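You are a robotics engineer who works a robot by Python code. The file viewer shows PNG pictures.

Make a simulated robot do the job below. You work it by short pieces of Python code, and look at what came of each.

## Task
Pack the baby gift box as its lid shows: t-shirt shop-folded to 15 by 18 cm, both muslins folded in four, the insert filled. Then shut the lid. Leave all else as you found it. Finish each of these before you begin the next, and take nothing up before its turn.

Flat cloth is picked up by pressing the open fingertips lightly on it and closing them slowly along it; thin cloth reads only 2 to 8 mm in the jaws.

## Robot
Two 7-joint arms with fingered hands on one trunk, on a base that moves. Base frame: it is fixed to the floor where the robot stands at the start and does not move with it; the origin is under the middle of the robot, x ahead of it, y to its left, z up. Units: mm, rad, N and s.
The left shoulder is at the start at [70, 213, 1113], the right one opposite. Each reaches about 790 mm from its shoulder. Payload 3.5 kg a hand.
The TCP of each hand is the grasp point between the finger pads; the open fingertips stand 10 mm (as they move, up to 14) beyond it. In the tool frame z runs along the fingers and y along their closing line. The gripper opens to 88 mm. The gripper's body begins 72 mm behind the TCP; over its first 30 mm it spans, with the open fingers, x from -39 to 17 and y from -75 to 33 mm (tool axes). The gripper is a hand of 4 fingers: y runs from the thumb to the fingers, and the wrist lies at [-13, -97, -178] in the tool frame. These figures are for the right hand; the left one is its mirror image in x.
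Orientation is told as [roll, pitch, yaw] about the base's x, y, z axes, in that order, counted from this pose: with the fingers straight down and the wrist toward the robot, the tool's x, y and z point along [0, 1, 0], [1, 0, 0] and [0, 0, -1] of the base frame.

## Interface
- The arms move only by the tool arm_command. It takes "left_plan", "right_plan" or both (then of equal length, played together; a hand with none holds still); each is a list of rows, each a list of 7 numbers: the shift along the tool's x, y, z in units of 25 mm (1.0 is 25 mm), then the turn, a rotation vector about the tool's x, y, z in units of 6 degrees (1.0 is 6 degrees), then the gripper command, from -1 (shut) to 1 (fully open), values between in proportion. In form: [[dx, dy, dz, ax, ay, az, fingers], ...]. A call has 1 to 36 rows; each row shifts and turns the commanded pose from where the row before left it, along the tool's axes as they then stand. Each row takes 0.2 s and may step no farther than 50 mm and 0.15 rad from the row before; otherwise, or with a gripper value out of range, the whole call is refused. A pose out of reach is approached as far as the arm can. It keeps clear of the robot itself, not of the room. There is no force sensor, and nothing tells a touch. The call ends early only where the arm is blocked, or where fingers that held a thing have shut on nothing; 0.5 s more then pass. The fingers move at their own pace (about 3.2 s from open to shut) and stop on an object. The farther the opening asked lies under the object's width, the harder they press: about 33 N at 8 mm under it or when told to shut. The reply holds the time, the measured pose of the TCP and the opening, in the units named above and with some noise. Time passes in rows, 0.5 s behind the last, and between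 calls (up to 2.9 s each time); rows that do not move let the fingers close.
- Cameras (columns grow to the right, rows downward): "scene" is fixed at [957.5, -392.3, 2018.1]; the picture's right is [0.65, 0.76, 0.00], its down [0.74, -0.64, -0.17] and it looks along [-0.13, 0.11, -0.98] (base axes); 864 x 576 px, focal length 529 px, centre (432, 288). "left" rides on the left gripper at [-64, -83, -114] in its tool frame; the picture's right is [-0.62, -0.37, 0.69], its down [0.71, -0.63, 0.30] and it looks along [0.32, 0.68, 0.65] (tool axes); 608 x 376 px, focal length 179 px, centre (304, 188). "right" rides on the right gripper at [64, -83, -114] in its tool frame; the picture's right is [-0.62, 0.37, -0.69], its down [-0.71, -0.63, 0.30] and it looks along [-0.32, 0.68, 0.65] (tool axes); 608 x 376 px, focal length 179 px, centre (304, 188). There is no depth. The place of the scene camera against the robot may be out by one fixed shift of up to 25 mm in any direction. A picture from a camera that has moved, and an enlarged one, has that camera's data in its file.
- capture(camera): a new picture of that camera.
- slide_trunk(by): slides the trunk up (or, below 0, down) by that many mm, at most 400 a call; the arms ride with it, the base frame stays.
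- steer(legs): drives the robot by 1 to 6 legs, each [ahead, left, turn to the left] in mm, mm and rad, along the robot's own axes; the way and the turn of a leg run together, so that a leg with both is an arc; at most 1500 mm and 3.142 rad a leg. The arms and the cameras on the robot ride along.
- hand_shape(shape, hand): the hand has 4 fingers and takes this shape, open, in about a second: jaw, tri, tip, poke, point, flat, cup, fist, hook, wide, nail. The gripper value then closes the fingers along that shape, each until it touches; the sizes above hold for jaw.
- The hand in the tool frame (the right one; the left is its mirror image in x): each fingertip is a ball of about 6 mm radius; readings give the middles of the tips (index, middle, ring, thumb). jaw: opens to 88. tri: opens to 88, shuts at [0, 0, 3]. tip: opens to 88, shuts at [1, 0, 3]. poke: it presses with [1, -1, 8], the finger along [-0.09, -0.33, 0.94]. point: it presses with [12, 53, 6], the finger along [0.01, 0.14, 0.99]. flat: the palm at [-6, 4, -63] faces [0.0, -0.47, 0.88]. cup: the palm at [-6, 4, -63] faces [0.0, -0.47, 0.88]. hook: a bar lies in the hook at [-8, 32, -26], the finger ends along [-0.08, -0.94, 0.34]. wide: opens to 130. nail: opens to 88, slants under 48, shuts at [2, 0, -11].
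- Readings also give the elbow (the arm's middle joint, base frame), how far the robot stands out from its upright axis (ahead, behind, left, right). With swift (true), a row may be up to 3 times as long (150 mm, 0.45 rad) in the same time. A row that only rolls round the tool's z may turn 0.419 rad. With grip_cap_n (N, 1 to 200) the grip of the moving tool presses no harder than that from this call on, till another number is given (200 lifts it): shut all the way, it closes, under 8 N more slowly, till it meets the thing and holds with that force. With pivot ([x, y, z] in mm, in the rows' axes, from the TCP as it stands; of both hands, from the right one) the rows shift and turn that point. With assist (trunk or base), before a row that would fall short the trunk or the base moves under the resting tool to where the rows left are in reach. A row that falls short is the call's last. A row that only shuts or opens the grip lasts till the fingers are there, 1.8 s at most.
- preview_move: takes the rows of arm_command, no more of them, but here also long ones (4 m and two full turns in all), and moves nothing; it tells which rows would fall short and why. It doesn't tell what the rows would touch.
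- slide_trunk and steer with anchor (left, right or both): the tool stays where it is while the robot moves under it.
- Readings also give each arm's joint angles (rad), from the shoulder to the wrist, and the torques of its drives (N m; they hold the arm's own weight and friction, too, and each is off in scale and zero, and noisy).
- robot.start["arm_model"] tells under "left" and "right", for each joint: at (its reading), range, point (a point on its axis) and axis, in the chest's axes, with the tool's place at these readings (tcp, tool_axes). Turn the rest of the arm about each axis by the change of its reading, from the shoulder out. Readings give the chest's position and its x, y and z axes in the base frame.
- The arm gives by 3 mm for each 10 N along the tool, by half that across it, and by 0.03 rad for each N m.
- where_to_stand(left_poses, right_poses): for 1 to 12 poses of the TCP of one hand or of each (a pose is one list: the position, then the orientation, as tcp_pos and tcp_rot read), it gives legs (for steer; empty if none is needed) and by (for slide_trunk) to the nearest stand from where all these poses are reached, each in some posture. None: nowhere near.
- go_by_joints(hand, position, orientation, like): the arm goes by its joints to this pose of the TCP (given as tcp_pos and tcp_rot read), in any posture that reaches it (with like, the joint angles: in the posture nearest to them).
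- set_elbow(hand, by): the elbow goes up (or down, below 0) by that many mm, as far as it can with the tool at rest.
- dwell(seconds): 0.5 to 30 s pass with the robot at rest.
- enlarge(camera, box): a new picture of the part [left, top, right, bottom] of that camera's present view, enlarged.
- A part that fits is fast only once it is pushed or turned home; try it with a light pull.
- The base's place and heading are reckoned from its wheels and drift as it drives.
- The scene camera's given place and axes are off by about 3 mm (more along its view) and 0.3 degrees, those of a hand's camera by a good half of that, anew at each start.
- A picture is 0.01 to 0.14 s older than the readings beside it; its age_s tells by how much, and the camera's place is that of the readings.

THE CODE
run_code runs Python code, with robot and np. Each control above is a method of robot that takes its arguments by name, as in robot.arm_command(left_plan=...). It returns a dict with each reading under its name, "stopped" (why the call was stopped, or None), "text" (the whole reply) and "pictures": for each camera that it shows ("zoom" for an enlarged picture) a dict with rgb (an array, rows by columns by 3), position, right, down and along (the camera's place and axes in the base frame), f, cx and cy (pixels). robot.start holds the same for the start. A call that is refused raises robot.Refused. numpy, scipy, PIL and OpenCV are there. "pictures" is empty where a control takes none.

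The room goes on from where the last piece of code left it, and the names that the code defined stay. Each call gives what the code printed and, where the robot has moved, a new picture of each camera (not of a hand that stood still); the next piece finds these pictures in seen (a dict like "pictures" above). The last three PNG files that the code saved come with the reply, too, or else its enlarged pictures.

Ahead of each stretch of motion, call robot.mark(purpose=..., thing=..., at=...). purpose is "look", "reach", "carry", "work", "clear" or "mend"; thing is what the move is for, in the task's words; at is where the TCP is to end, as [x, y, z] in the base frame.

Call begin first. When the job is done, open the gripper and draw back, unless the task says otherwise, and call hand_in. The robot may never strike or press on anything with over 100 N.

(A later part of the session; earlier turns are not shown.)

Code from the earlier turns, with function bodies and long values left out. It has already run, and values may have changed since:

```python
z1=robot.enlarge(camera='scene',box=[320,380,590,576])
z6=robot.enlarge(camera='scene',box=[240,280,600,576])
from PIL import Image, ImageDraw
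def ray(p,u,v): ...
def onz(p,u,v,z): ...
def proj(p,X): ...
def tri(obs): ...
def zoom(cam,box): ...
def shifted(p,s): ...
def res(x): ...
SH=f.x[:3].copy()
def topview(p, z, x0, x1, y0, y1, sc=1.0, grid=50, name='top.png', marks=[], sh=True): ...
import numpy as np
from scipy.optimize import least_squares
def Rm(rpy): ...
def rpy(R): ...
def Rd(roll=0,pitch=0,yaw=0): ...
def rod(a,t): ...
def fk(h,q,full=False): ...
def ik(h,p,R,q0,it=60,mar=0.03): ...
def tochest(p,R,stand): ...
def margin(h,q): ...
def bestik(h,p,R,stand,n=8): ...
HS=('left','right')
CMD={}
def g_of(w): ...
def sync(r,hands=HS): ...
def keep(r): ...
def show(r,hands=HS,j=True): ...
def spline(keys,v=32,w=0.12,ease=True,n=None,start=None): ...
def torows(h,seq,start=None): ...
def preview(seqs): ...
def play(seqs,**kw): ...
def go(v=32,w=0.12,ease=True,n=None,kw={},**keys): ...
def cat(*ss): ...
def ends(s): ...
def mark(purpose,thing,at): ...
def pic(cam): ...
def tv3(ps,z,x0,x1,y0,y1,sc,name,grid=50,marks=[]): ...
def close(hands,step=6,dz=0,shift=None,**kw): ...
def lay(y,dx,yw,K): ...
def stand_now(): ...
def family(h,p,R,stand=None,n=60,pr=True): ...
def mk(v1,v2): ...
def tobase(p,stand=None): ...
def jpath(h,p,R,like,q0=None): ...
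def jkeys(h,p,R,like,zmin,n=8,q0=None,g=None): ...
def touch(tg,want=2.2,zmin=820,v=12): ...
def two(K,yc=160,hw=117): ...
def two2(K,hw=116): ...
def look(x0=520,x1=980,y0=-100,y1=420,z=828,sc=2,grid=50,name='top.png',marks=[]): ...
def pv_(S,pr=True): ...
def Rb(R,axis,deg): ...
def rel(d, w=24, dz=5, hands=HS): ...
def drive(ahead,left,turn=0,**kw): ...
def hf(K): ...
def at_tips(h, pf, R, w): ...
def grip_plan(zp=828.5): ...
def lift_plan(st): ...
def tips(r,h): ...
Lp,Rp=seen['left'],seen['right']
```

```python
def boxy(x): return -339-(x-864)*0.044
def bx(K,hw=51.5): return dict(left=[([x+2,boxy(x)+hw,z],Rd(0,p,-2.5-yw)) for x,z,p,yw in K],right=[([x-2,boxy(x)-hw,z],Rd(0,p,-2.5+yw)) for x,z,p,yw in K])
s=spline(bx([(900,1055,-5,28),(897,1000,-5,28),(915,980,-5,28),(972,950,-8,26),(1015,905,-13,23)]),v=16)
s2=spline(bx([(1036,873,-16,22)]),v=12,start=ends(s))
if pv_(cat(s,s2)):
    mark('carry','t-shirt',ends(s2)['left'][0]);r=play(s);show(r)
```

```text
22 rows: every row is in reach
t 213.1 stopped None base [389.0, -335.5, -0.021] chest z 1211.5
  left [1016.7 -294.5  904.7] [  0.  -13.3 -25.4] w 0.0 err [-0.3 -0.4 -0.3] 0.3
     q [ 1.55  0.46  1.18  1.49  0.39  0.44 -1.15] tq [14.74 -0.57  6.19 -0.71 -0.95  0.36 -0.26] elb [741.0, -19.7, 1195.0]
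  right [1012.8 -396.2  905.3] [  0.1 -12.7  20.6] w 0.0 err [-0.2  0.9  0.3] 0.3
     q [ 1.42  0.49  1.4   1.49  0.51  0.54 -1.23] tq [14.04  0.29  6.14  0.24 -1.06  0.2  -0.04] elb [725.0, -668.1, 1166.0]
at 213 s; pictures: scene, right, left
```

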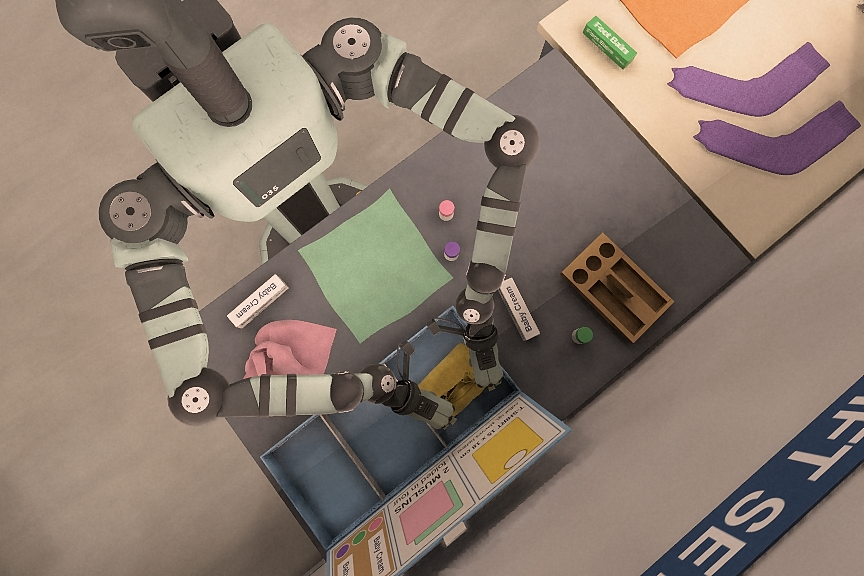

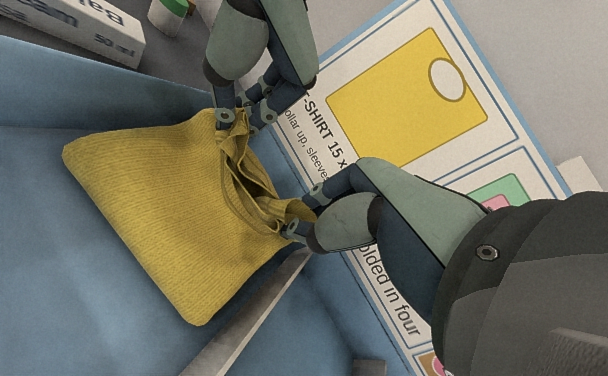

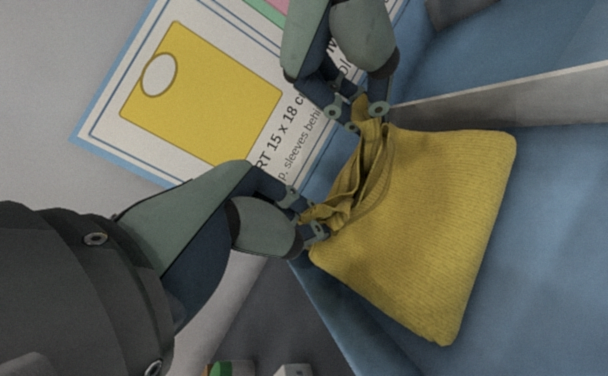

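```python
Lp,Rp=seen['left'],seen['right']
print(tri([(Rp,63,150),(Lp,448,345)]),tri([(Rp,197,325),(Lp,515,137)]))
tv3([(Lp,False),(Rp,False)],832,850,1100,-470,-220,2.4,'cmp.png',grid=25)
```

```text
(array([ 936.1, -265.8,  818.4]), array([1.1, 1.1])) (array([ 946.6, -422.7,  828.2]), array([0., 0.]))
at 213 s; pictures: cmp.png
```

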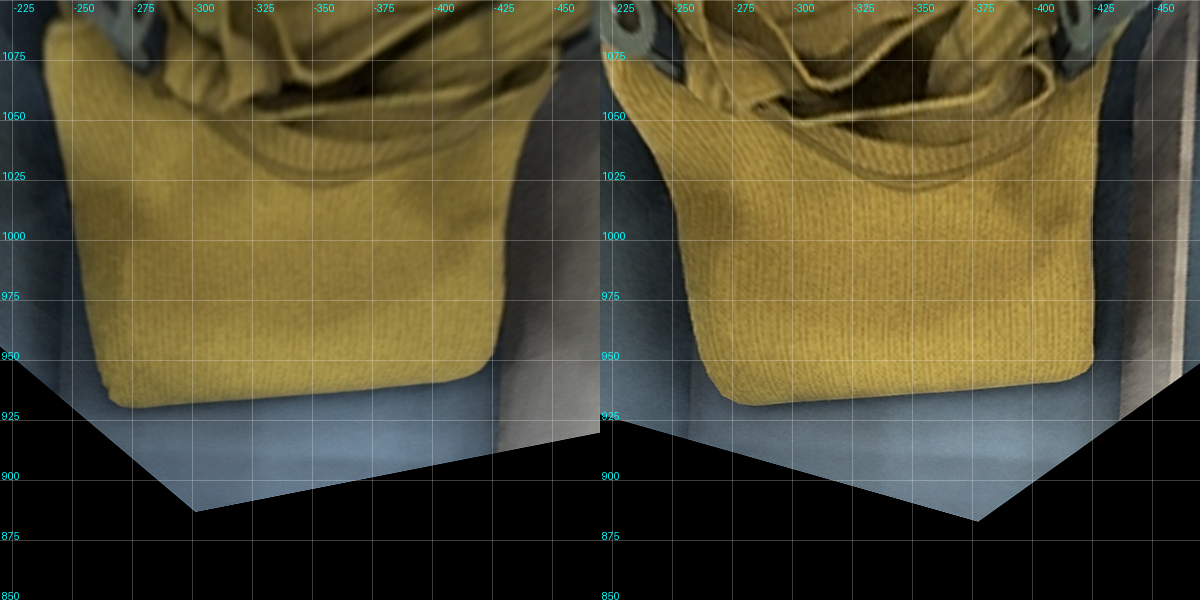

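```python
s=spline(bx([(975,985,-8,26),(890,1065,-3,28),(828,1060,0,28),(818,1010,0,28),(850,995,0,28),(915,975,-4,27),(975,940,-9,25),(1015,905,-13,23)]),v=22)
if pv_(s):
    mark('mend','t-shirt',ends(s)['left'][0]);r=play(s);show(r)
    Lp,Rp=pic('left'),pic('right');tv3([(Lp,False),(Rp,False)],834,850,1100,-470,-220,2.4,'cmp.png',grid=25)
```

```text
27 rows: every row is in reach
t 220.1 stopped None base [389.0, -335.5, -0.021] chest z 1213.2
  left [1016.4 -294.1  905.2] [  0.  -13.1 -25.5] w 0.0 err [-0.6  0.   0.2] 0.1
     q [ 1.54  0.47  1.2   1.48  0.4   0.44 -1.16] tq [14.24 -0.78  5.98 -0.71 -1.09  0.16 -0.31] elb [739.8, -19.0, 1193.9]
  right [1012.4 -396.4  904.9] [  0.1 -12.8  20.7] w 0.0 err [-0.6  0.7 -0.1] 0.3
     q [ 1.53  0.46  1.22  1.5   0.44  0.5  -1.11] tq [14.35  0.58  6.02  0.17 -1.09  0.24  0.  ] elb [731.0, -660.9, 1191.0]
at 221 s; pictures: scene, cmp.png
```

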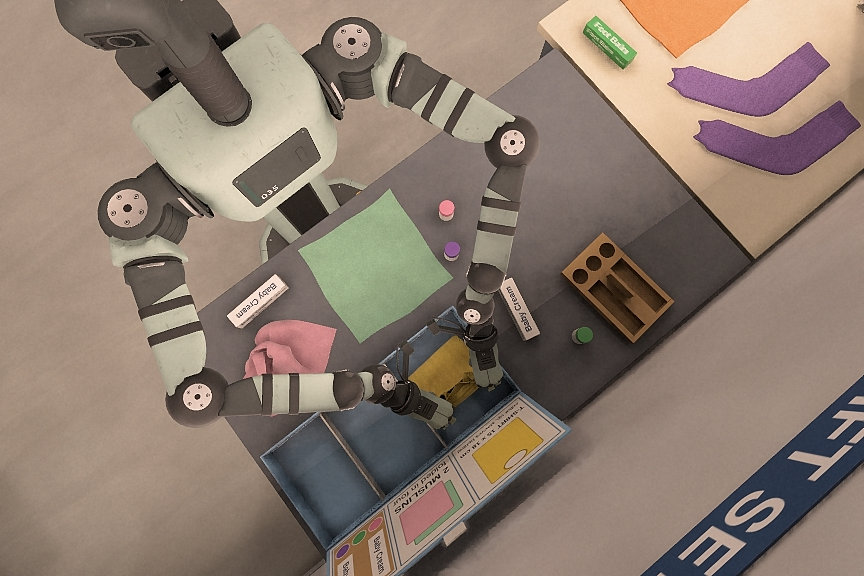

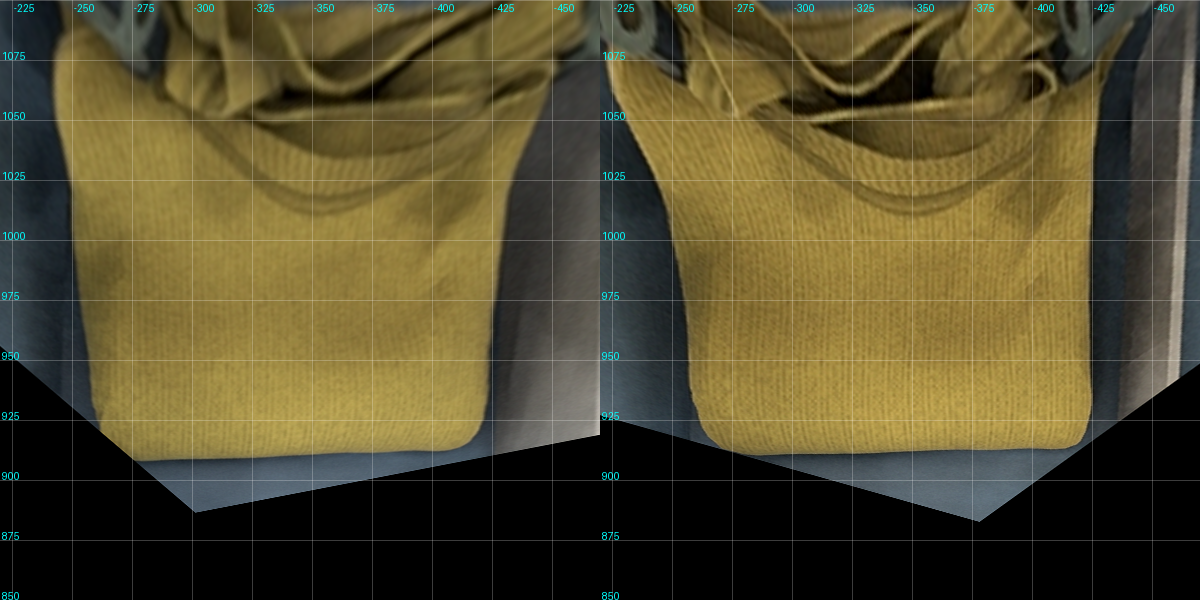

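```python
s2=spline(bx([(1026,886,-15,22),(1033,871,-16,22)]),v=10)
s0={h:[(s2[h][-1][0],s2[h][-1][1],g_of(22))] for h in HS}
s1=spline(bx([(1030,900,-14,22),(1000,935,-5,26)]),v=18,start=ends(s0))
if pv_(cat(s2,s0,s1)):
    mark('carry','t-shirt',ends(s2)['left'][0]);r=play(s2);show(r,j=False)
    mark('clear','t-shirt',ends(s1)['left'][0]);r=play(cat(s0,s1));show(r)
    Lp,Rp=pic('left'),pic('right');tv3([(Lp,False),(Rp,False)],842,850,1100,-470,-220,2.4,'cmp.png',grid=25)
```

```text
13 rows: every row is in reach
t 222.8 stopped None base [389.0, -335.5, -0.021] chest z 1210.7
  left [1034.6 -294.7  871.1] [ -0.1 -15.9 -24.5] w 0.0 err [-0.4  0.2  0.1] 0.2
  right [1030.  -397.8  870.5] [ -0.3 -16.   19.5] w 0.0 err [-1.   0.1 -0.5] 0.3
t 225.6 stopped None base [388.9, -335.5, -0.021] chest z 1211.7
  left [1001.8 -293.6  935.1] [  0.   -5.  -28.6] w 23.1 err [-0.2 -0.1  0.1] 0.1
     q [ 1.65  0.45  1.25  1.48  0.65  0.29 -1.08] tq [14.84 -0.4   6.01 -0.58 -0.77  0.16 -0.3 ] elb [742.9, -25.9, 1223.1]
  right [ 997.1 -396.   934.9] [-0.1 -5.  23.3] w 23.0 err [-0.9  0.5 -0.1] 0.3
     q [ 1.62  0.44  1.3   1.5   0.71  0.36 -1.04] tq [14.99 -0.17  6.14 -0.88 -0.81  0.2   0.06] elb [733.8, -654.9, 1216.9]
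at 226 s; pictures: scene, right, left, cmp.png
```

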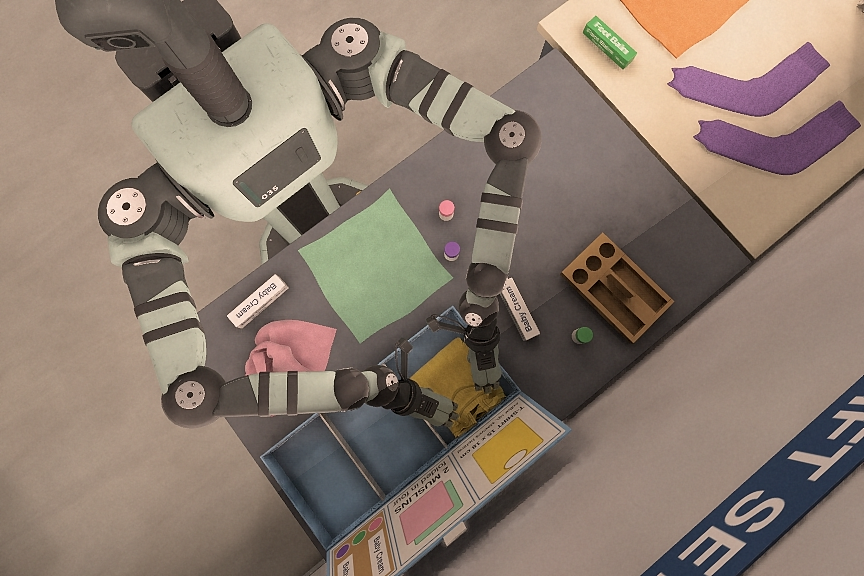

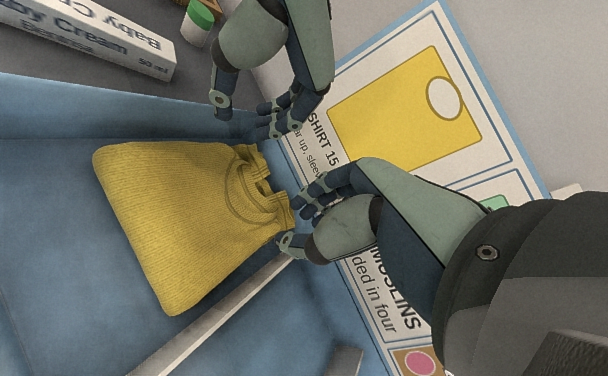

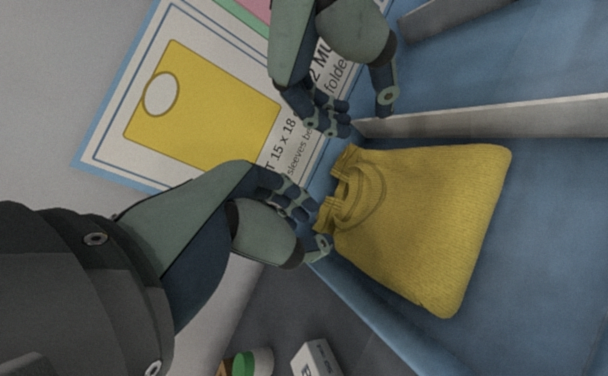

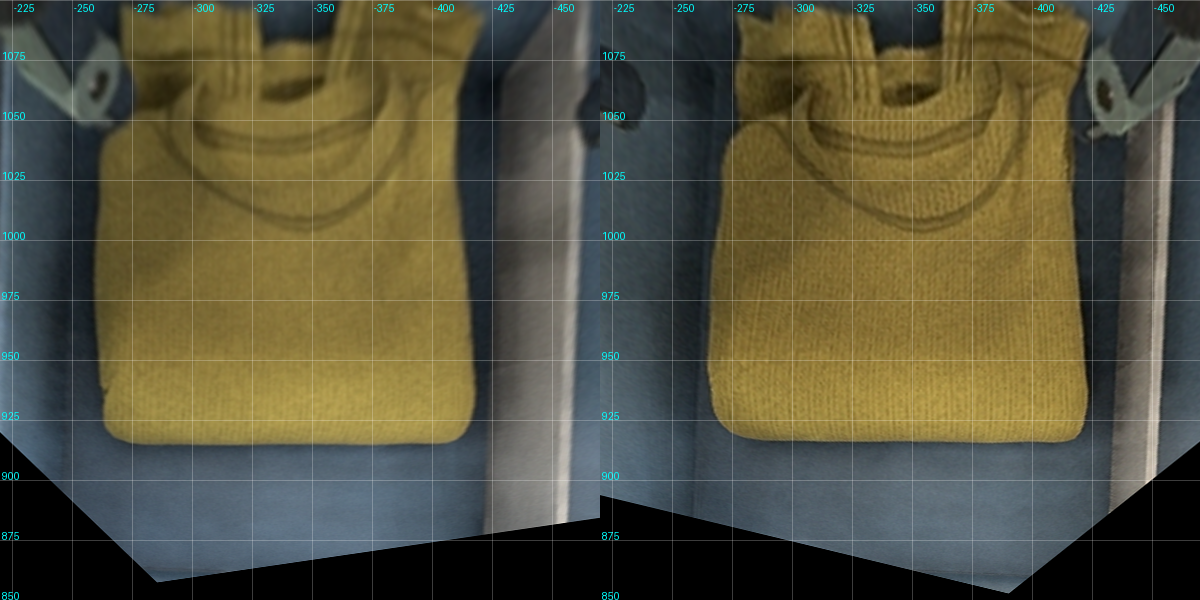

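```python
s=spline(bx([(975,900,0,28),(964,838,0,28)],hw=49),v=18)
s2=spline(bx([(922,832,0,28)],hw=49),v=8,start=ends(s))
if pv_(cat(s,s2)):
    mark('mend','t-shirt',ends(s)['left'][0]);r=play(s);show(r)
    r=touch({h:(CMD[h][0]-[0,0,2.5],None) for h in HS},want=2.0,zmin=826);show(r)
```

```text
15 rows: every row is in reach
t 227.6 stopped None base [389.0, -335.4, -0.021] chest z 1211.4
  left [ 967.1 -295.1  843.3] [  0.1  -0.8 -30.4] w 22.8 err [ 1.1 -0.7  5.3] 0.8
     q [ 1.49  0.4   1.16  1.43  0.53  0.33 -1.15] tq [ 9.73 -1.76  2.85  0.49  0.3  -0.39 -0.24] elb [745.0, -38.0, 1176.8]
  right [ 961.9 -390.5  841.3] [-0.2 -0.6 25.2] w 23.0 err [-0.1  1.9  3.3] 0.7
     q [ 1.47  0.39  1.19  1.45  0.57  0.39 -1.09] tq [11.47 -0.19  4.03 -0.02 -0.22 -0.11 -0.02] elb [736.0, -641.1, 1173.0]
press {'left': np.float64(7.7), 'right': np.float64(5.2)}
t 228.5 stopped None base [388.9, -335.4, -0.021] chest z 1212.2
  left [ 967.5 -295.6  843.2] [  0.1  -0.9 -30.4] w 20.2 err [ 1.5 -1.2  7.7] 0.9
     q [ 1.49  0.4   1.16  1.42  0.53  0.33 -1.15] tq [ 7.93 -1.37  1.82  0.36  0.41 -0.44 -0.29] elb [746.1, -38.9, 1177.0]
  right [ 961.7 -390.7  840.7] [ 0.1 -0.5 25.4] w 21.1 err [-0.3  1.7  5.2] 0.5
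     q [ 1.45  0.39  1.21  1.44  0.57  0.39 -1.11] tq [10.77  1.    3.44 -0.21  0.41 -0.12  0.03] elb [734.9, -642.1, 1169.1]
at 229 s; pictures: scene, right, left
```

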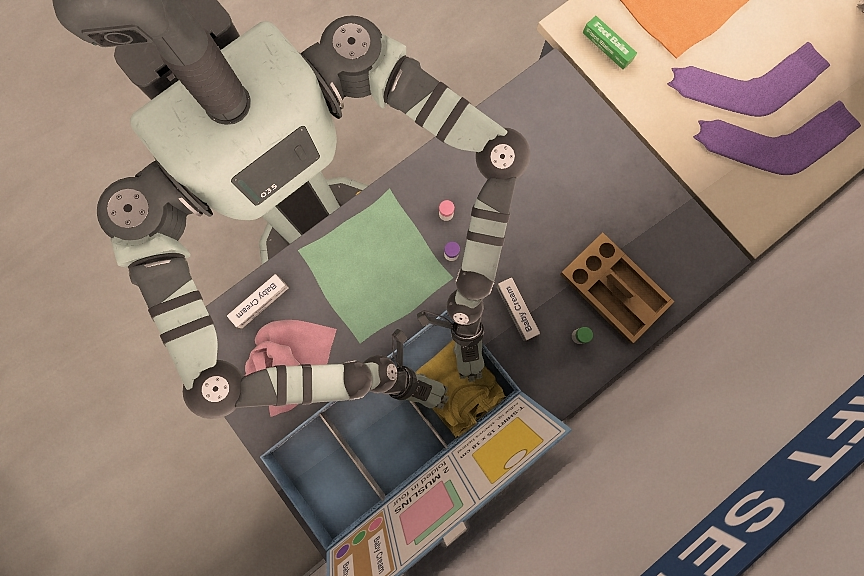

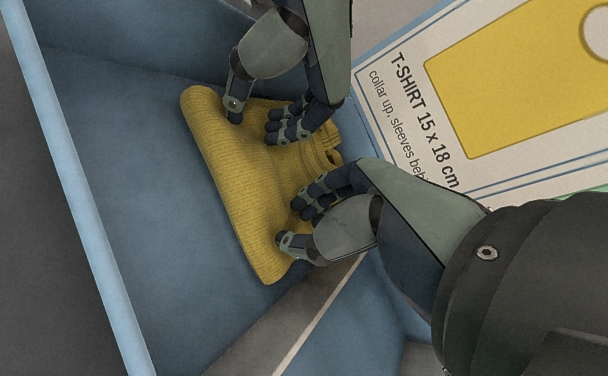

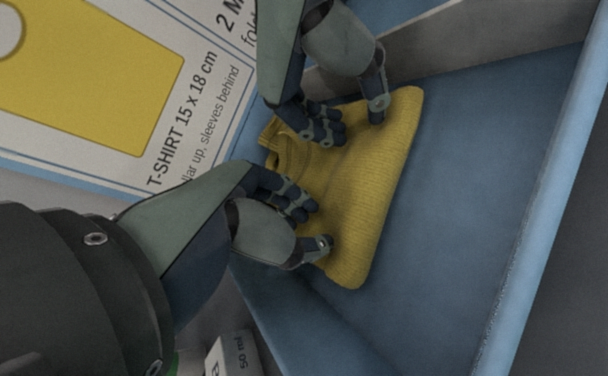

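```python
pl,pr=CMD['left'][0].copy(),CMD['right'][0].copy();pl[2]=841.5;pr[2]=839.5
r=go(left=[(pl,None)],right=[(pr,None)]);show(r,j=False)
d=np.array([-39,1.7,0])
mark('mend','t-shirt',pl+d);r=go(v=7,left=[(pl+d,None)],right=[(pr+d,None)]);show(r)
A=look(x0=830,x1=1130,y0=-500,y1=-200,sc=3,grid=25,z=848)
```

```text
t 229.5 stopped None base [389.0, -335.5, -0.021] chest z 1212.0
  left [ 966.9 -294.8  844. ] [  0.   -0.5 -30.5] w 23.9 err [ 0.9 -0.4  2.5] 0.5
  right [ 962.1 -390.9  841.4] [ 0.2 -0.2 25.3] w 21.4 err [0.1 1.5 1.9] 0.4
t 231.9 stopped None base [389.0, -335.4, -0.021] chest z 1210.3
  left [ 928.6 -293.4  844. ] [  0.   -0.6 -30.4] w 18.5 err [ 1.6 -0.7  2.5] 0.6
     q [ 1.5   0.47  1.16  1.63  0.55  0.45 -1.09] tq [10.55 -0.1   3.61  0.75  0.09 -0.29 -0.33] elb [739.0, -17.0, 1179.0]
  right [ 923.2 -389.4  840.9] [ 0.2 -0.3 25.3] w 15.0 err [0.2 1.3 1.4] 0.4
     q [ 1.47  0.45  1.2   1.63  0.61  0.51 -1.03] tq [11.25  0.65  4.31  0.98 -0.05 -0.09  0.03] elb [729.8, -658.9, 1172.9]
at 232 s; pictures: scene, right, left, top.png
```

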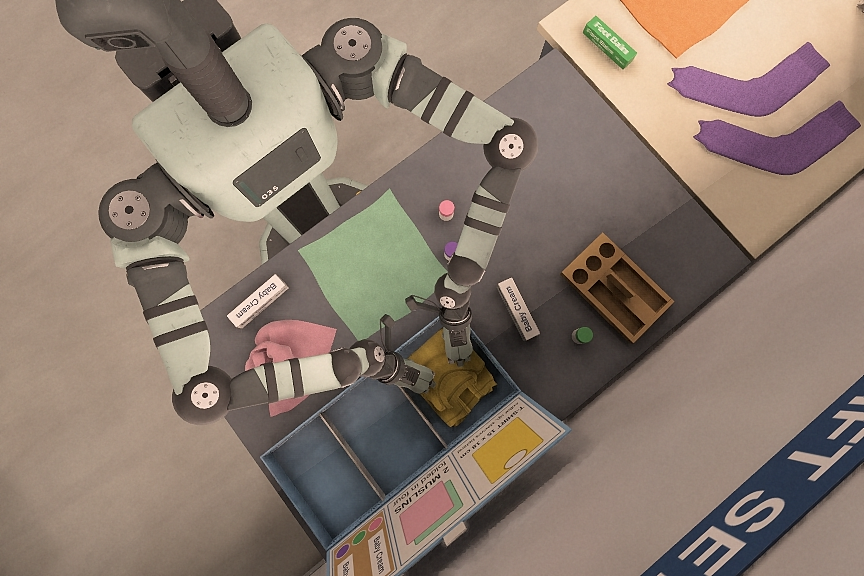

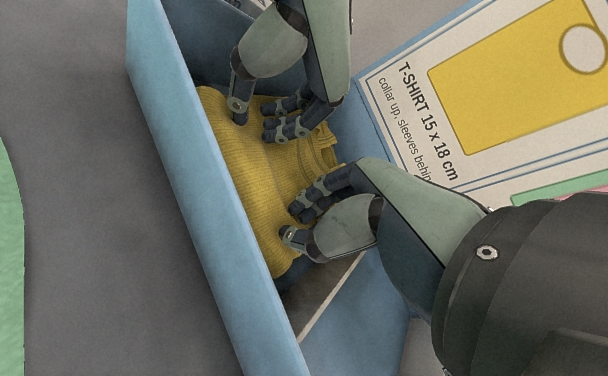

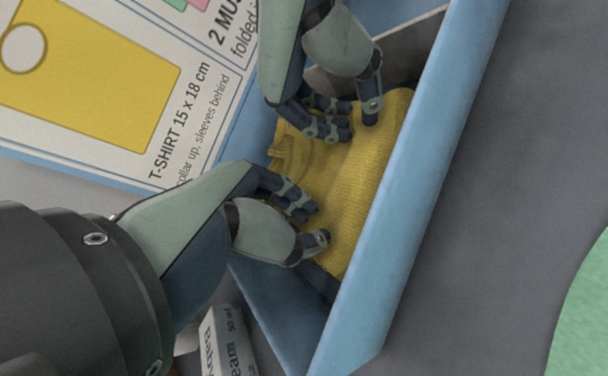

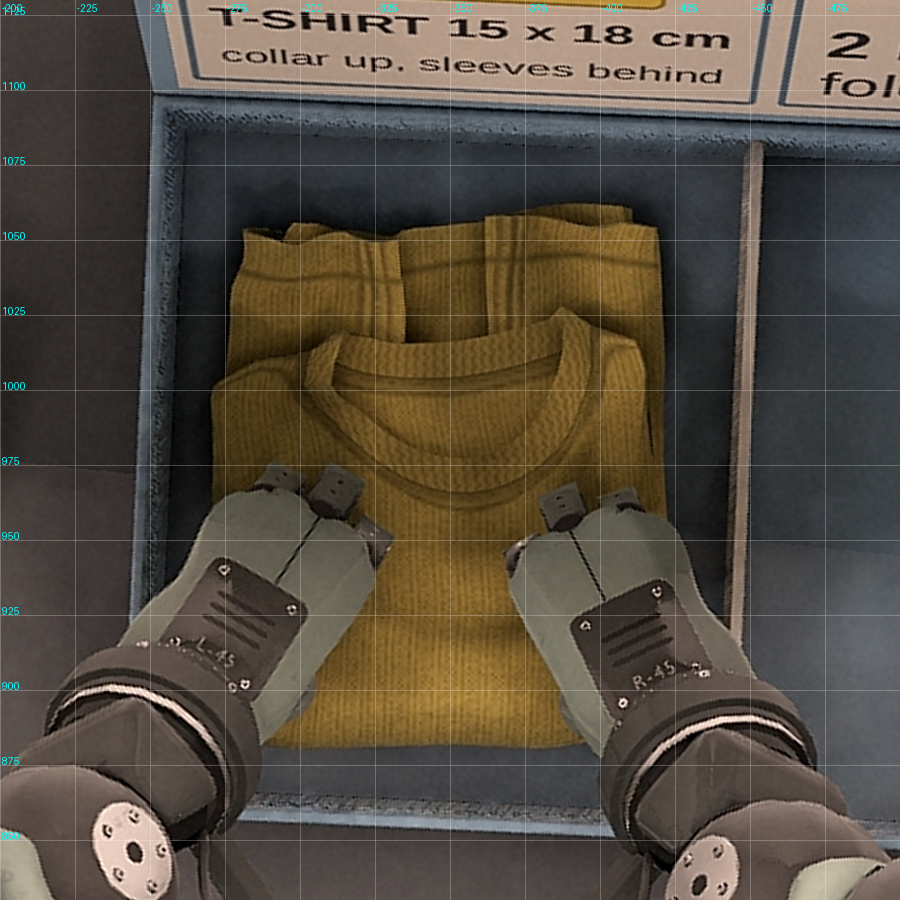

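```python
d=np.array([-13,0.6,0])
mark('mend','t-shirt',CMD['left'][0]+d);r=go(v=7,left=[(CMD['left'][0]+d,None)],right=[(CMD['right'][0]+d,None)]);show(r,j=False)
s=spline(dict(left=[([920,-292,872],None,g_of(26)),([985,-298,888],Rd(0,-4,-28))],right=[([916,-390,872],None,g_of(26)),([990,-392,888],Rd(0,-4,25))]),v=20)
if pv_(s):
    r=play(s);show(r)
    a=zoom('left',[270,120,450,300]);b=zoom('right',[160,110,340,290]);c=zoom('scene',[400,320,520,440])
```

```text
t 233.4 stopped None base [389.0, -335.4, -0.021] chest z 1210.3
  left [ 915.2 -293.   843.8] [  0.1  -0.7 -30.5] w 18.5 err [ 1.2 -0.9  2.3] 0.7
  right [ 909.9 -389.2  841.2] [ 0.2 -0.3 25.3] w 15.3 err [-0.1  0.9  1.7] 0.4
7 rows: every row is in reach
t 235.4 stopped None base [389.0, -335.5, -0.021] chest z 1209.8
  left [ 984.6 -297.8  888.4] [ -0.1  -4.1 -27.9] w 23.7 err [-0.4  0.2  0.4] 0.2
     q [ 1.57  0.43  1.2   1.49  0.58  0.36 -1.08] tq [14.1  -0.33  6.12 -0.13 -0.95  0.35 -0.24] elb [745.2, -29.8, 1199.1]
  right [ 988.8 -391.5  888.2] [-0.1 -3.8 24.9] w 23.3 err [-1.2  0.5  0.2] 0.3
     q [ 1.55  0.41  1.24  1.46  0.61  0.37 -1.09] tq [14.85  0.86  5.95 -0.09 -0.96  0.27  0.05] elb [736.1, -648.0, 1194.0]
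at 235 s; pictures: scene, right, left, 304_zoom.png, 305_zoom.png, 306_zoom.png
```

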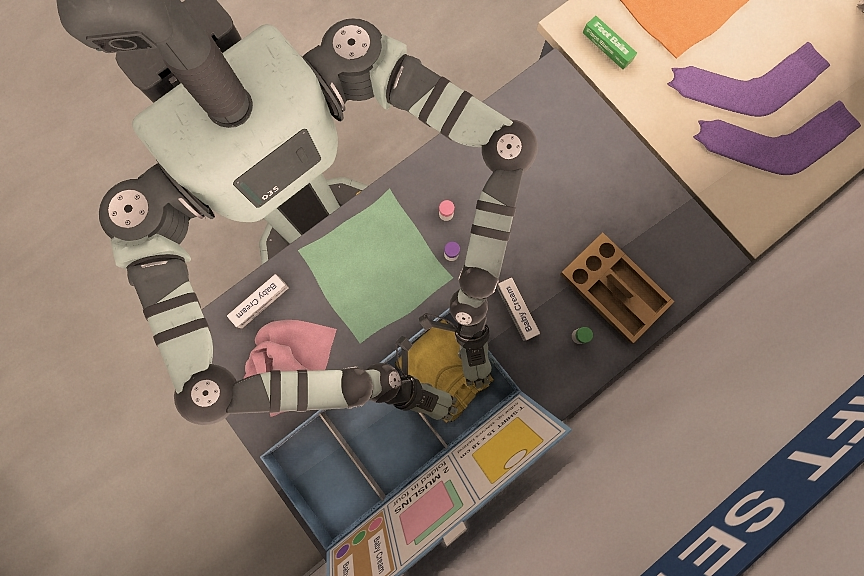

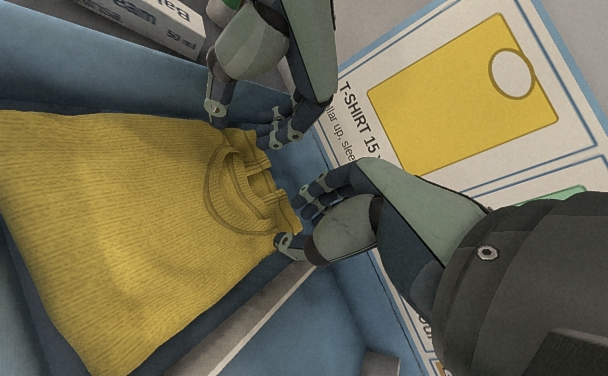

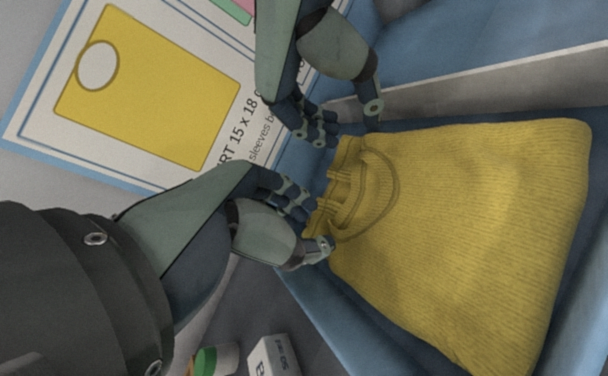

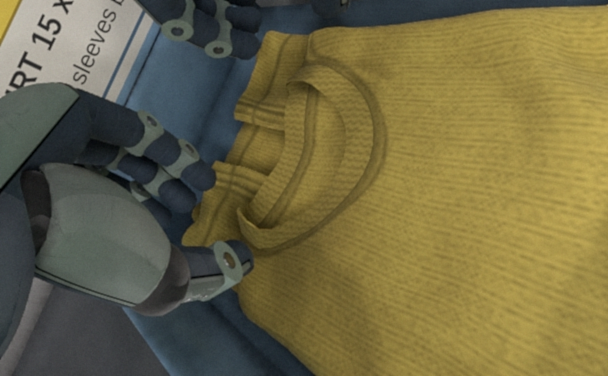

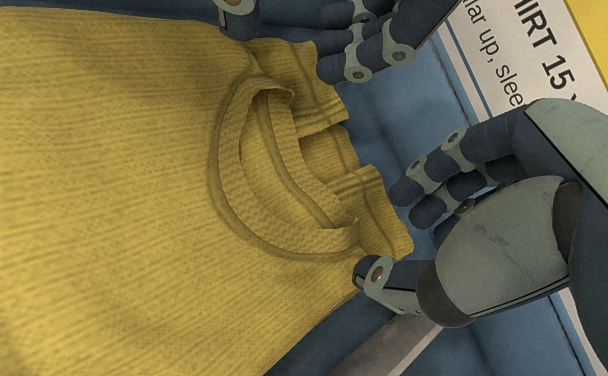

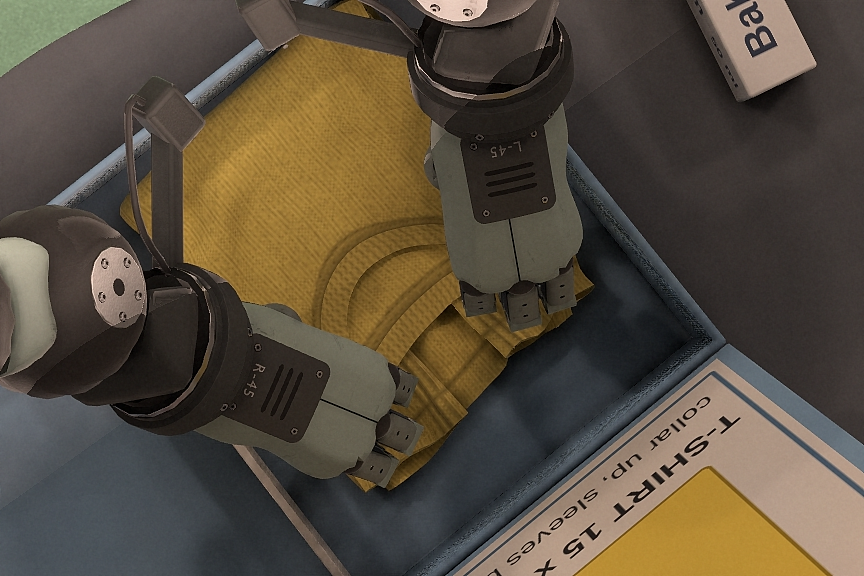

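```python
Lp,Rp=seen['left'],seen['right'];C=shifted(c,SH);Z1=shifted(z1['pictures']['zoom'],SH)
def bundle(obs,fixz=True):
    # obs: {name:[(tag,pic,u,v),...]}; each hand camera gets its own xy offset against the scene frame
    tags=sorted({o[0] for v in obs.values() for o in v}-{'s'})
    def res(x):
        off={t:np.array([x[3*i],x[3*i+1],x[3*i+2]]) for i,t in enumerate(tags)};off['s']=np.zeros(3);r=[]
        for k,v in enumerate(obs.values()):
            X=x[3*len(tags)+3*k:][:3]
            for t,p,u,w in v:
                o,d=ray(p,u,w);r+=list(np.cross(X-(o-off[t]),d))
        return np.array(r+[x[3*i+2]*1.0 for i in range(len(tags))]+[x[3*i+j]*0.02 for i in range(len(tags)) for j in (0,1)])
    x0=np.concatenate([np.zeros(3*len(tags))]+[tri([o[1:] for o in v])[0] for v in obs.values()])
    f=least_squares(res,x0);off={t:f.x[3*i:3*i+3] for i,t in enumerate(tags)}
    print('hand frame = scene frame +',{t:o.round(1) for t,o in off.items()},'max res',np.abs(f.fun).max().round(1))
    P={n:f.x[3*len(tags)+3*k:][:3] for k,n in enumerate(obs)}
    for n,X in P.items():print('  ',n,X.round(1))
    return off,P
obs={'y_bl':[('s',Z1,616,109),('r',Rp,367,91),('l',Lp,204,170)],'y_tl':[('s',Z1,691,181),('r',Rp,499,13),('l',Lp,54,112)],'y_tr':[('s',Z1,542,305),('r',Rp,558,122),('l',Lp,110,5)],
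'flapL_in':[('s',C,507,358),('r',b,346,120),('l',a,214,162)],'flapR_in':[('s',C,469,414),('r',b,373,165),('l',a,235,118)],
'neck_front':[('s',C,350,287),('r',b,243,175),('l',a,340,170)],
'tipL':[('r',b,294,91),('l',a,238,210)],'tipR':[('r',b,359,218),('l',a,288,83)],'hemR':[('r',b,413,245),('l',a,268,31)],'hemL':[('s',C,595,285),('l',a,182,242)]}
off,P=bundle(obs)
```

```text
hand frame = scene frame + {'l': array([ 0. , 13.8,  0.9]), 'r': array([ 0.6,  8.4, -1.1])} max res 9.3
   y_bl [1115.9 -305.7  960.7]
   y_tl [1155.4 -306.2 1085.1]
   y_tr [1149.8 -419.8 1085.3]
   flapL_in [1039.4 -333.4  842.3]
   flapR_in [1046.6 -363.8  837.2]
   neck_front [ 967.8 -354.9  837.1]
   tipL [1012.  -313.8  840.2]
   tipR [1018.2 -391.2  836.8]
   hemR [1040.4 -419.7  845.7]
   hemL [1041.1 -280.3  841.3]
at 235 s; pictures: none, as the robot has not moved
```

```python
off,P=bundle({k:v for k,v in obs.items() if k.startswith('y_')})
def sp(t,p): return p if t=='s' else shifted(p,-off[t])
for k,v in obs.items():
    print(k,tri([(sp(t,p),u,w) for t,p,u,w in v]), [tri([(sp(t,p),u,w) for t,p,u,w in (v[i],v[j])])[0] for i in range(len(v)) for j in range(i)])
```

```text
hand frame = scene frame + {'l': array([-5.6, 12.5,  0.8]), 'r': array([-1.2,  7.1, -0.8])} max res 2.6
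   y_bl [1115.8 -305.1  961.1]
   y_tl [1155.6 -305.6 1083.8]
   y_tr [1150.5 -418.4 1084.3]
y_bl (array([1115.8, -305.1,  961.1]), array([1.9, 1. , 2.8])) [array([1115.9, -303.8,  961.7]), array([1116.1, -305.5,  960.4]), array([1101.3, -308.8,  963.2])]
y_tl (array([1155.6, -305.6, 1083.8]), array([1.6, 1.3, 1.7])) [array([1155.8, -306.1, 1082.6]), array([1155.4, -305.9, 1085.1]), array([1157.9, -304.4, 1084.6])]
y_tr (array([1150.5, -418.4, 1084.3]), array([0.5, 1.3, 1.7])) [array([1150.2, -419.1, 1083.9]), array([1150.4, -417.7, 1084.5]), array([1166.4, -422.1, 1089.4])]
flapL_in (array([1039.2, -332.8,  845.8]), array([1.6, 4. , 3.5])) [array([1039.4, -332.9,  841.1]), array([1038.2, -331.5,  851.2]), array([1047.8, -332.6,  837.9])]
flapR_in (array([1046.7, -362.7,  840.4]), array([2. , 2.9, 1.5])) [array([1046.6, -363. ,  838.9]), array([1046.1, -361.1,  842.8]), array([1057.7, -364.5,  830.2])]
neck_front (array([ 968.2, -354. ,  842.3]), array([10.3,  5.4,  5.3])) [array([ 965.9, -357.1,  847.5]), array([ 970.5, -357. ,  837.3]), array([ 967.6, -348.8,  843.4])]
tipL (array([1014. , -312.8,  842.1]), array([1.2, 1.2])) [array([1014. , -312.8,  842.1])]
tipR (array([1022.4, -389.9,  836.3]), array([1., 1.])) [array([1022.4, -389.9,  836.3])]
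hemR (array([1045.4, -418.8,  844.5]), array([1.8, 1.8])) [array([1045.4, -418.8,  844.5])]
hemL (array([1040.6, -280.7,  847. ]), array([1.3, 1.3])) [array([1040.6, -280.7,  847. ])]
at 235 s; pictures: none, as the robot has not moved
```

```python
def bright(p,g=1.6):
    q=dict(p);q['rgb']=np.clip(p['rgb'].astype(float)*g,0,255).astype(np.uint8);return q
tv3([(bright(a),False),(bright(b),False)],843,940,1070,-430,-250,5,'cmp.png',grid=20)
```

```text
at 235 s; pictures: cmp.png
```

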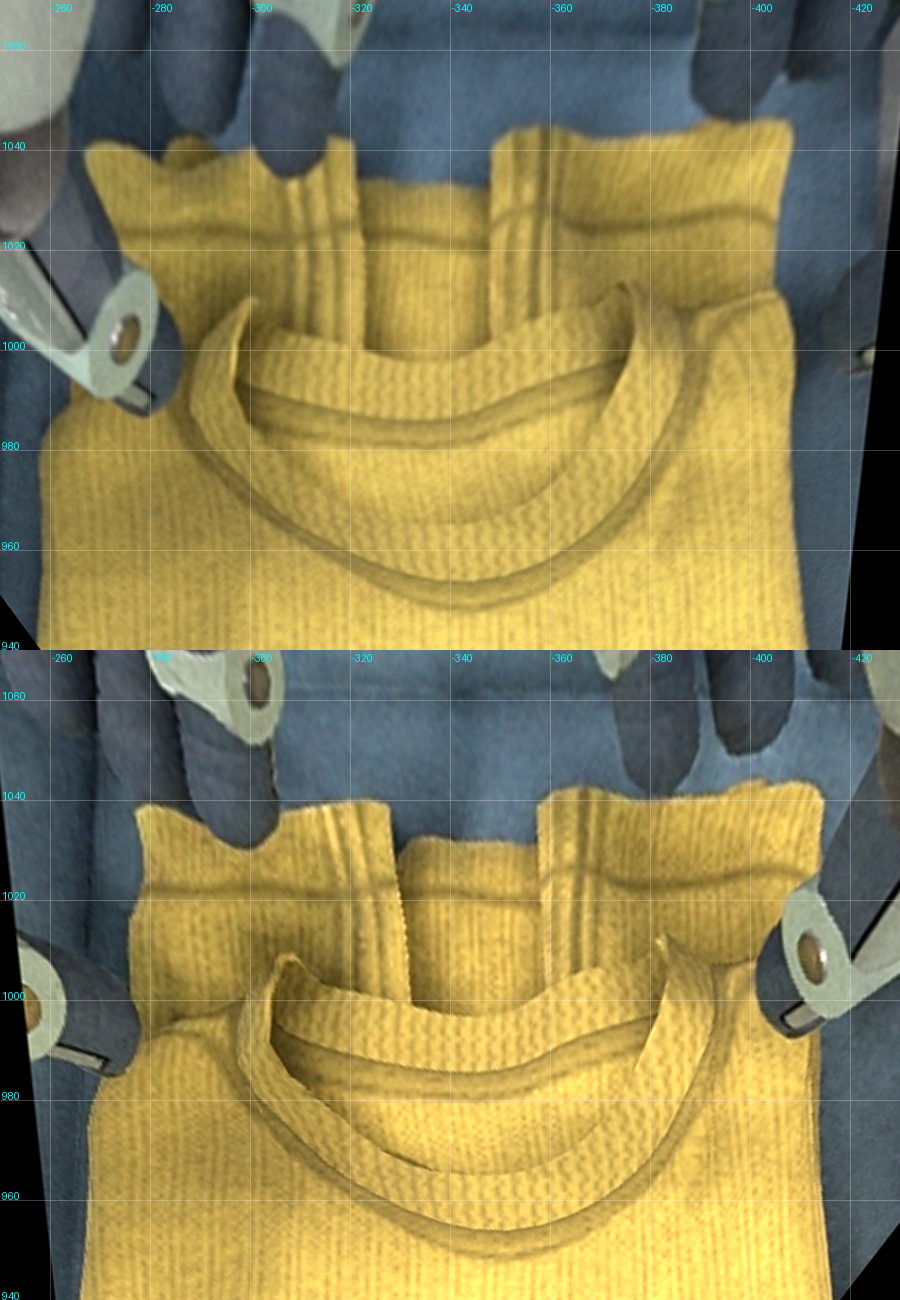

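```python
RL,RR=Rd(0,0,-30),Rd(0,0,27)
s=spline(dict(left=[([1000,-291,868],RL,g_of(28)),([1002.5,-290.5,847],RL)],right=[([1004,-391,868],RR,g_of(28)),([1006.5,-391,845.5],RR)]),v=12)
if pv_(s):
    mark('mend','t-shirt',ends(s)['left'][0]);r=play(s);show(r,j=False)
    r=close(HS,step=5,shift=dict(left=RL[:,1]*10,right=RR[:,1]*10));show(r,j=False);print(r['left_fingertips'],r['right_fingertips'])
    a=zoom('left',[260,90,440,270]);b=zoom('right',[170,90,350,270]);Image.fromarray(np.hstack([bright(a)['rgb'],bright(b)['rgb']])).save('lr.png')
```

```text
6 rows: every row is in reach
t 237.0 stopped None base [389.0, -335.5, -0.021] chest z 1209.8
  left [1002.7 -291.1  846.5] [ -0.3  -0.2 -29.8] w 26.3 err [ 0.2 -0.6 -0.5] 0.4
  right [1005.9 -389.7  846.1] [ 0.   0.  26.9] w 26.1 err [-0.6  1.3  0.6] 0.1
t 239.0 stopped None base [389.0, -335.5, -0.021] chest z 1209.8
  left [1011.2 -295.6  847.1] [ -0.3  -0.2 -29.8] w 0.0 err [ 0.  -0.1  0.1] 0.4
  right [1014.5 -385.6  845. ] [ 0.   0.  26.9] w 0.0 err [-0.9  0.9 -0.5] 0.1
[[-6.5, 3.0, 4.1], [9.0, 0.5, 4.2], [22.8, -1.1, 0.0], [1.1, -3.7, 2.8]] [[5.8, 4.5, 3.9], [-9.0, 2.5, 4.7], [-23.3, -1.1, -0.1], [1.0, -2.8, 3.9]]
at 240 s; pictures: scene, right, left, lr.png
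```

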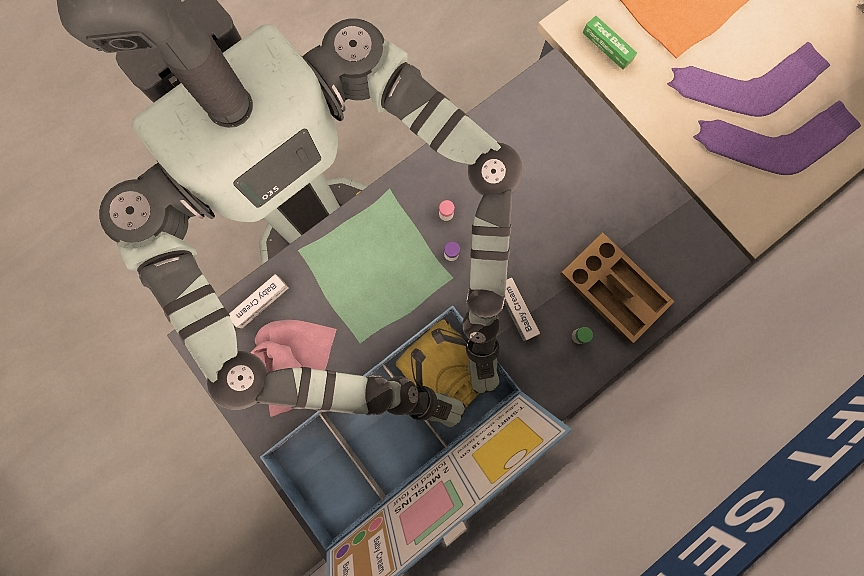

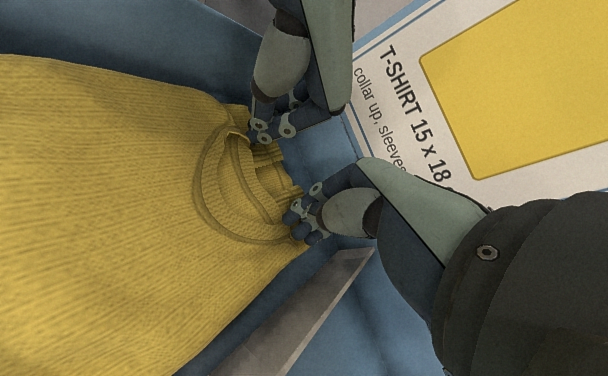

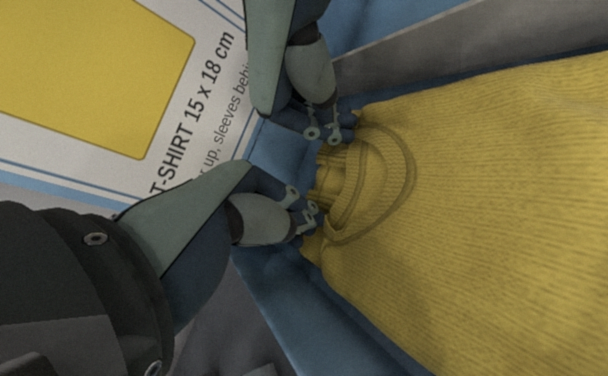

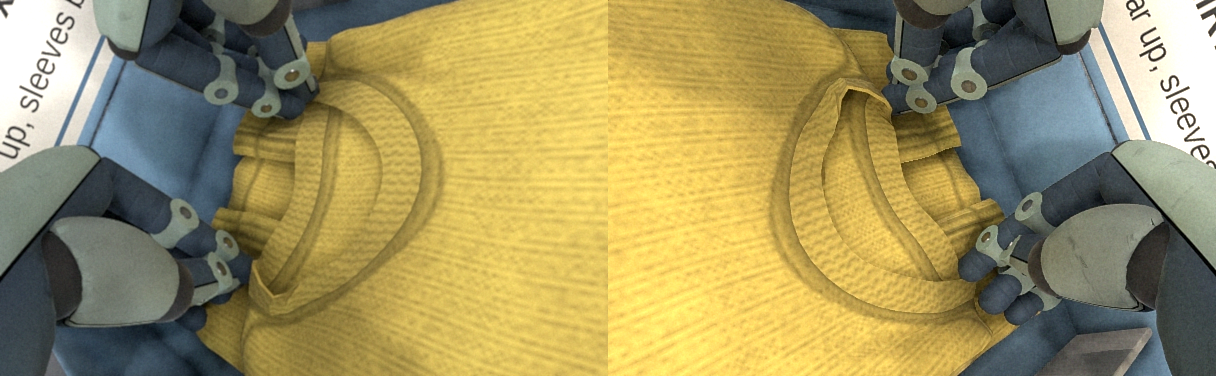

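```python
mark('mend','t-shirt',[1002.5,-290.5,840])
r=play({h:[(CMD[h][0]+[0,0,3],CMD[h][1],g_of(14)),(CMD[h][0]+[0,0,3],CMD[h][1],g_of(28))] for h in HS})
r=go(v=8,left=[([1002.5,-290.5,848],RL),([1002.5,-290.5,840.5],RL)],right=[([1006.5,-391.5,847],RR),([1006.5,-391.5,839],RR)]);show(r)
a=zoom('left',[260,90,440,270]);b=zoom('right',[170,90,350,270]);Image.fromarray(np.hstack([bright(a)['rgb'],bright(b)['rgb']])).save('lr.png')
```

```text
t 244.8 stopped None base [389.0, -335.4, -0.021] chest z 1211.4
  left [1002.6 -290.8  841.5] [ -0.2  -0.2 -29.7] w 27.0 err [ 0.1 -0.3  1. ] 0.5
     q [ 1.47  0.34  1.17  1.24  0.53  0.21 -1.19] tq [13.27 -1.47  4.52 -0.3  -0.69 -0.12 -0.3 ] elb [750.1, -55.9, 1173.1]
  right [1005.7 -390.5  840.6] [ 0.   0.  26.9] w 28.3 err [-0.8  1.   1.6] 0.1
     q [ 1.45  0.3   1.22  1.18  0.57  0.23 -1.2 ] tq [13.64 -0.28  4.42 -0.49 -0.66 -0.05 -0.02] elb [742.0, -615.0, 1166.0]
at 245 s; pictures: scene, right, left, lr.png
```

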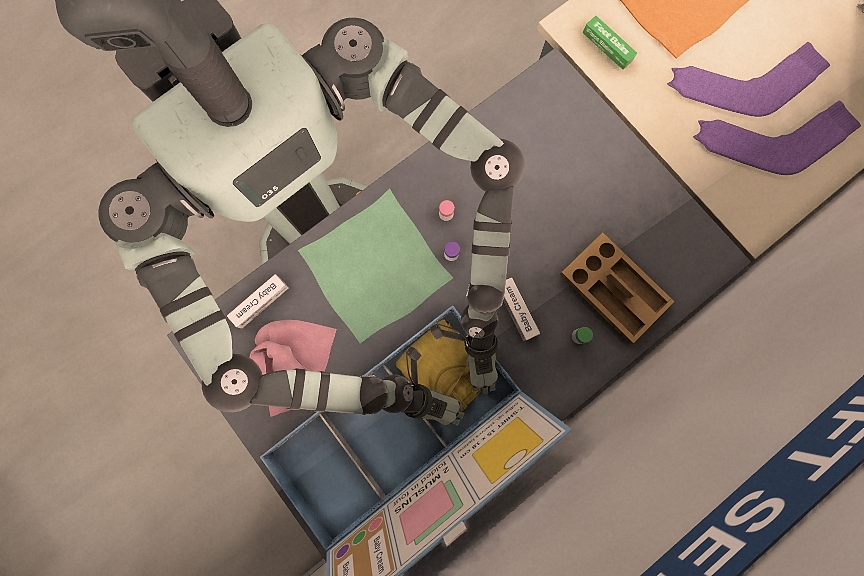

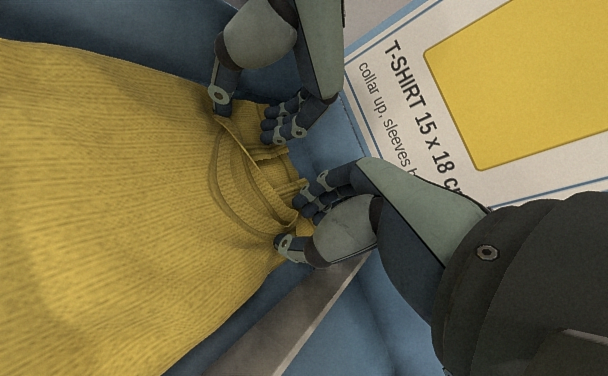

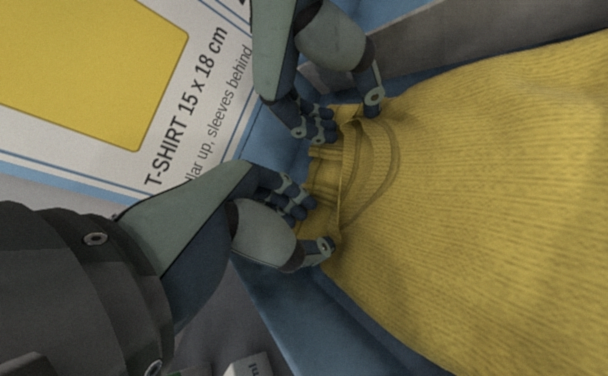

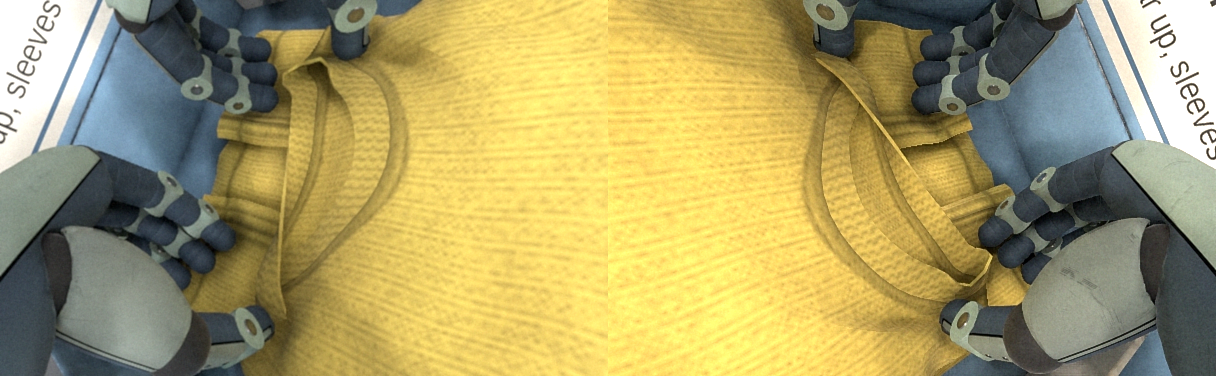

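```python
r=go(v=8,left=[([1004,-291,862],None)]);show(r,['left'],j=False)
a=zoom('left',[270,130,450,310]);b=zoom('right',[170,70,350,270])
tv3([(bright(a),False),(bright(b),False)],836,940,1070,-430,-250,5,'cmp.png',grid=20)
```

```text
t 246.3 stopped None base [389.0, -335.5, -0.021] chest z 1211.3
  left [1004.3 -290.7  861.4] [ -0.3  -0.2 -29.8] w 27.8 err [ 0.3  0.3 -0.6] 0.4
at 246 s; pictures: scene, left, cmp.png
```

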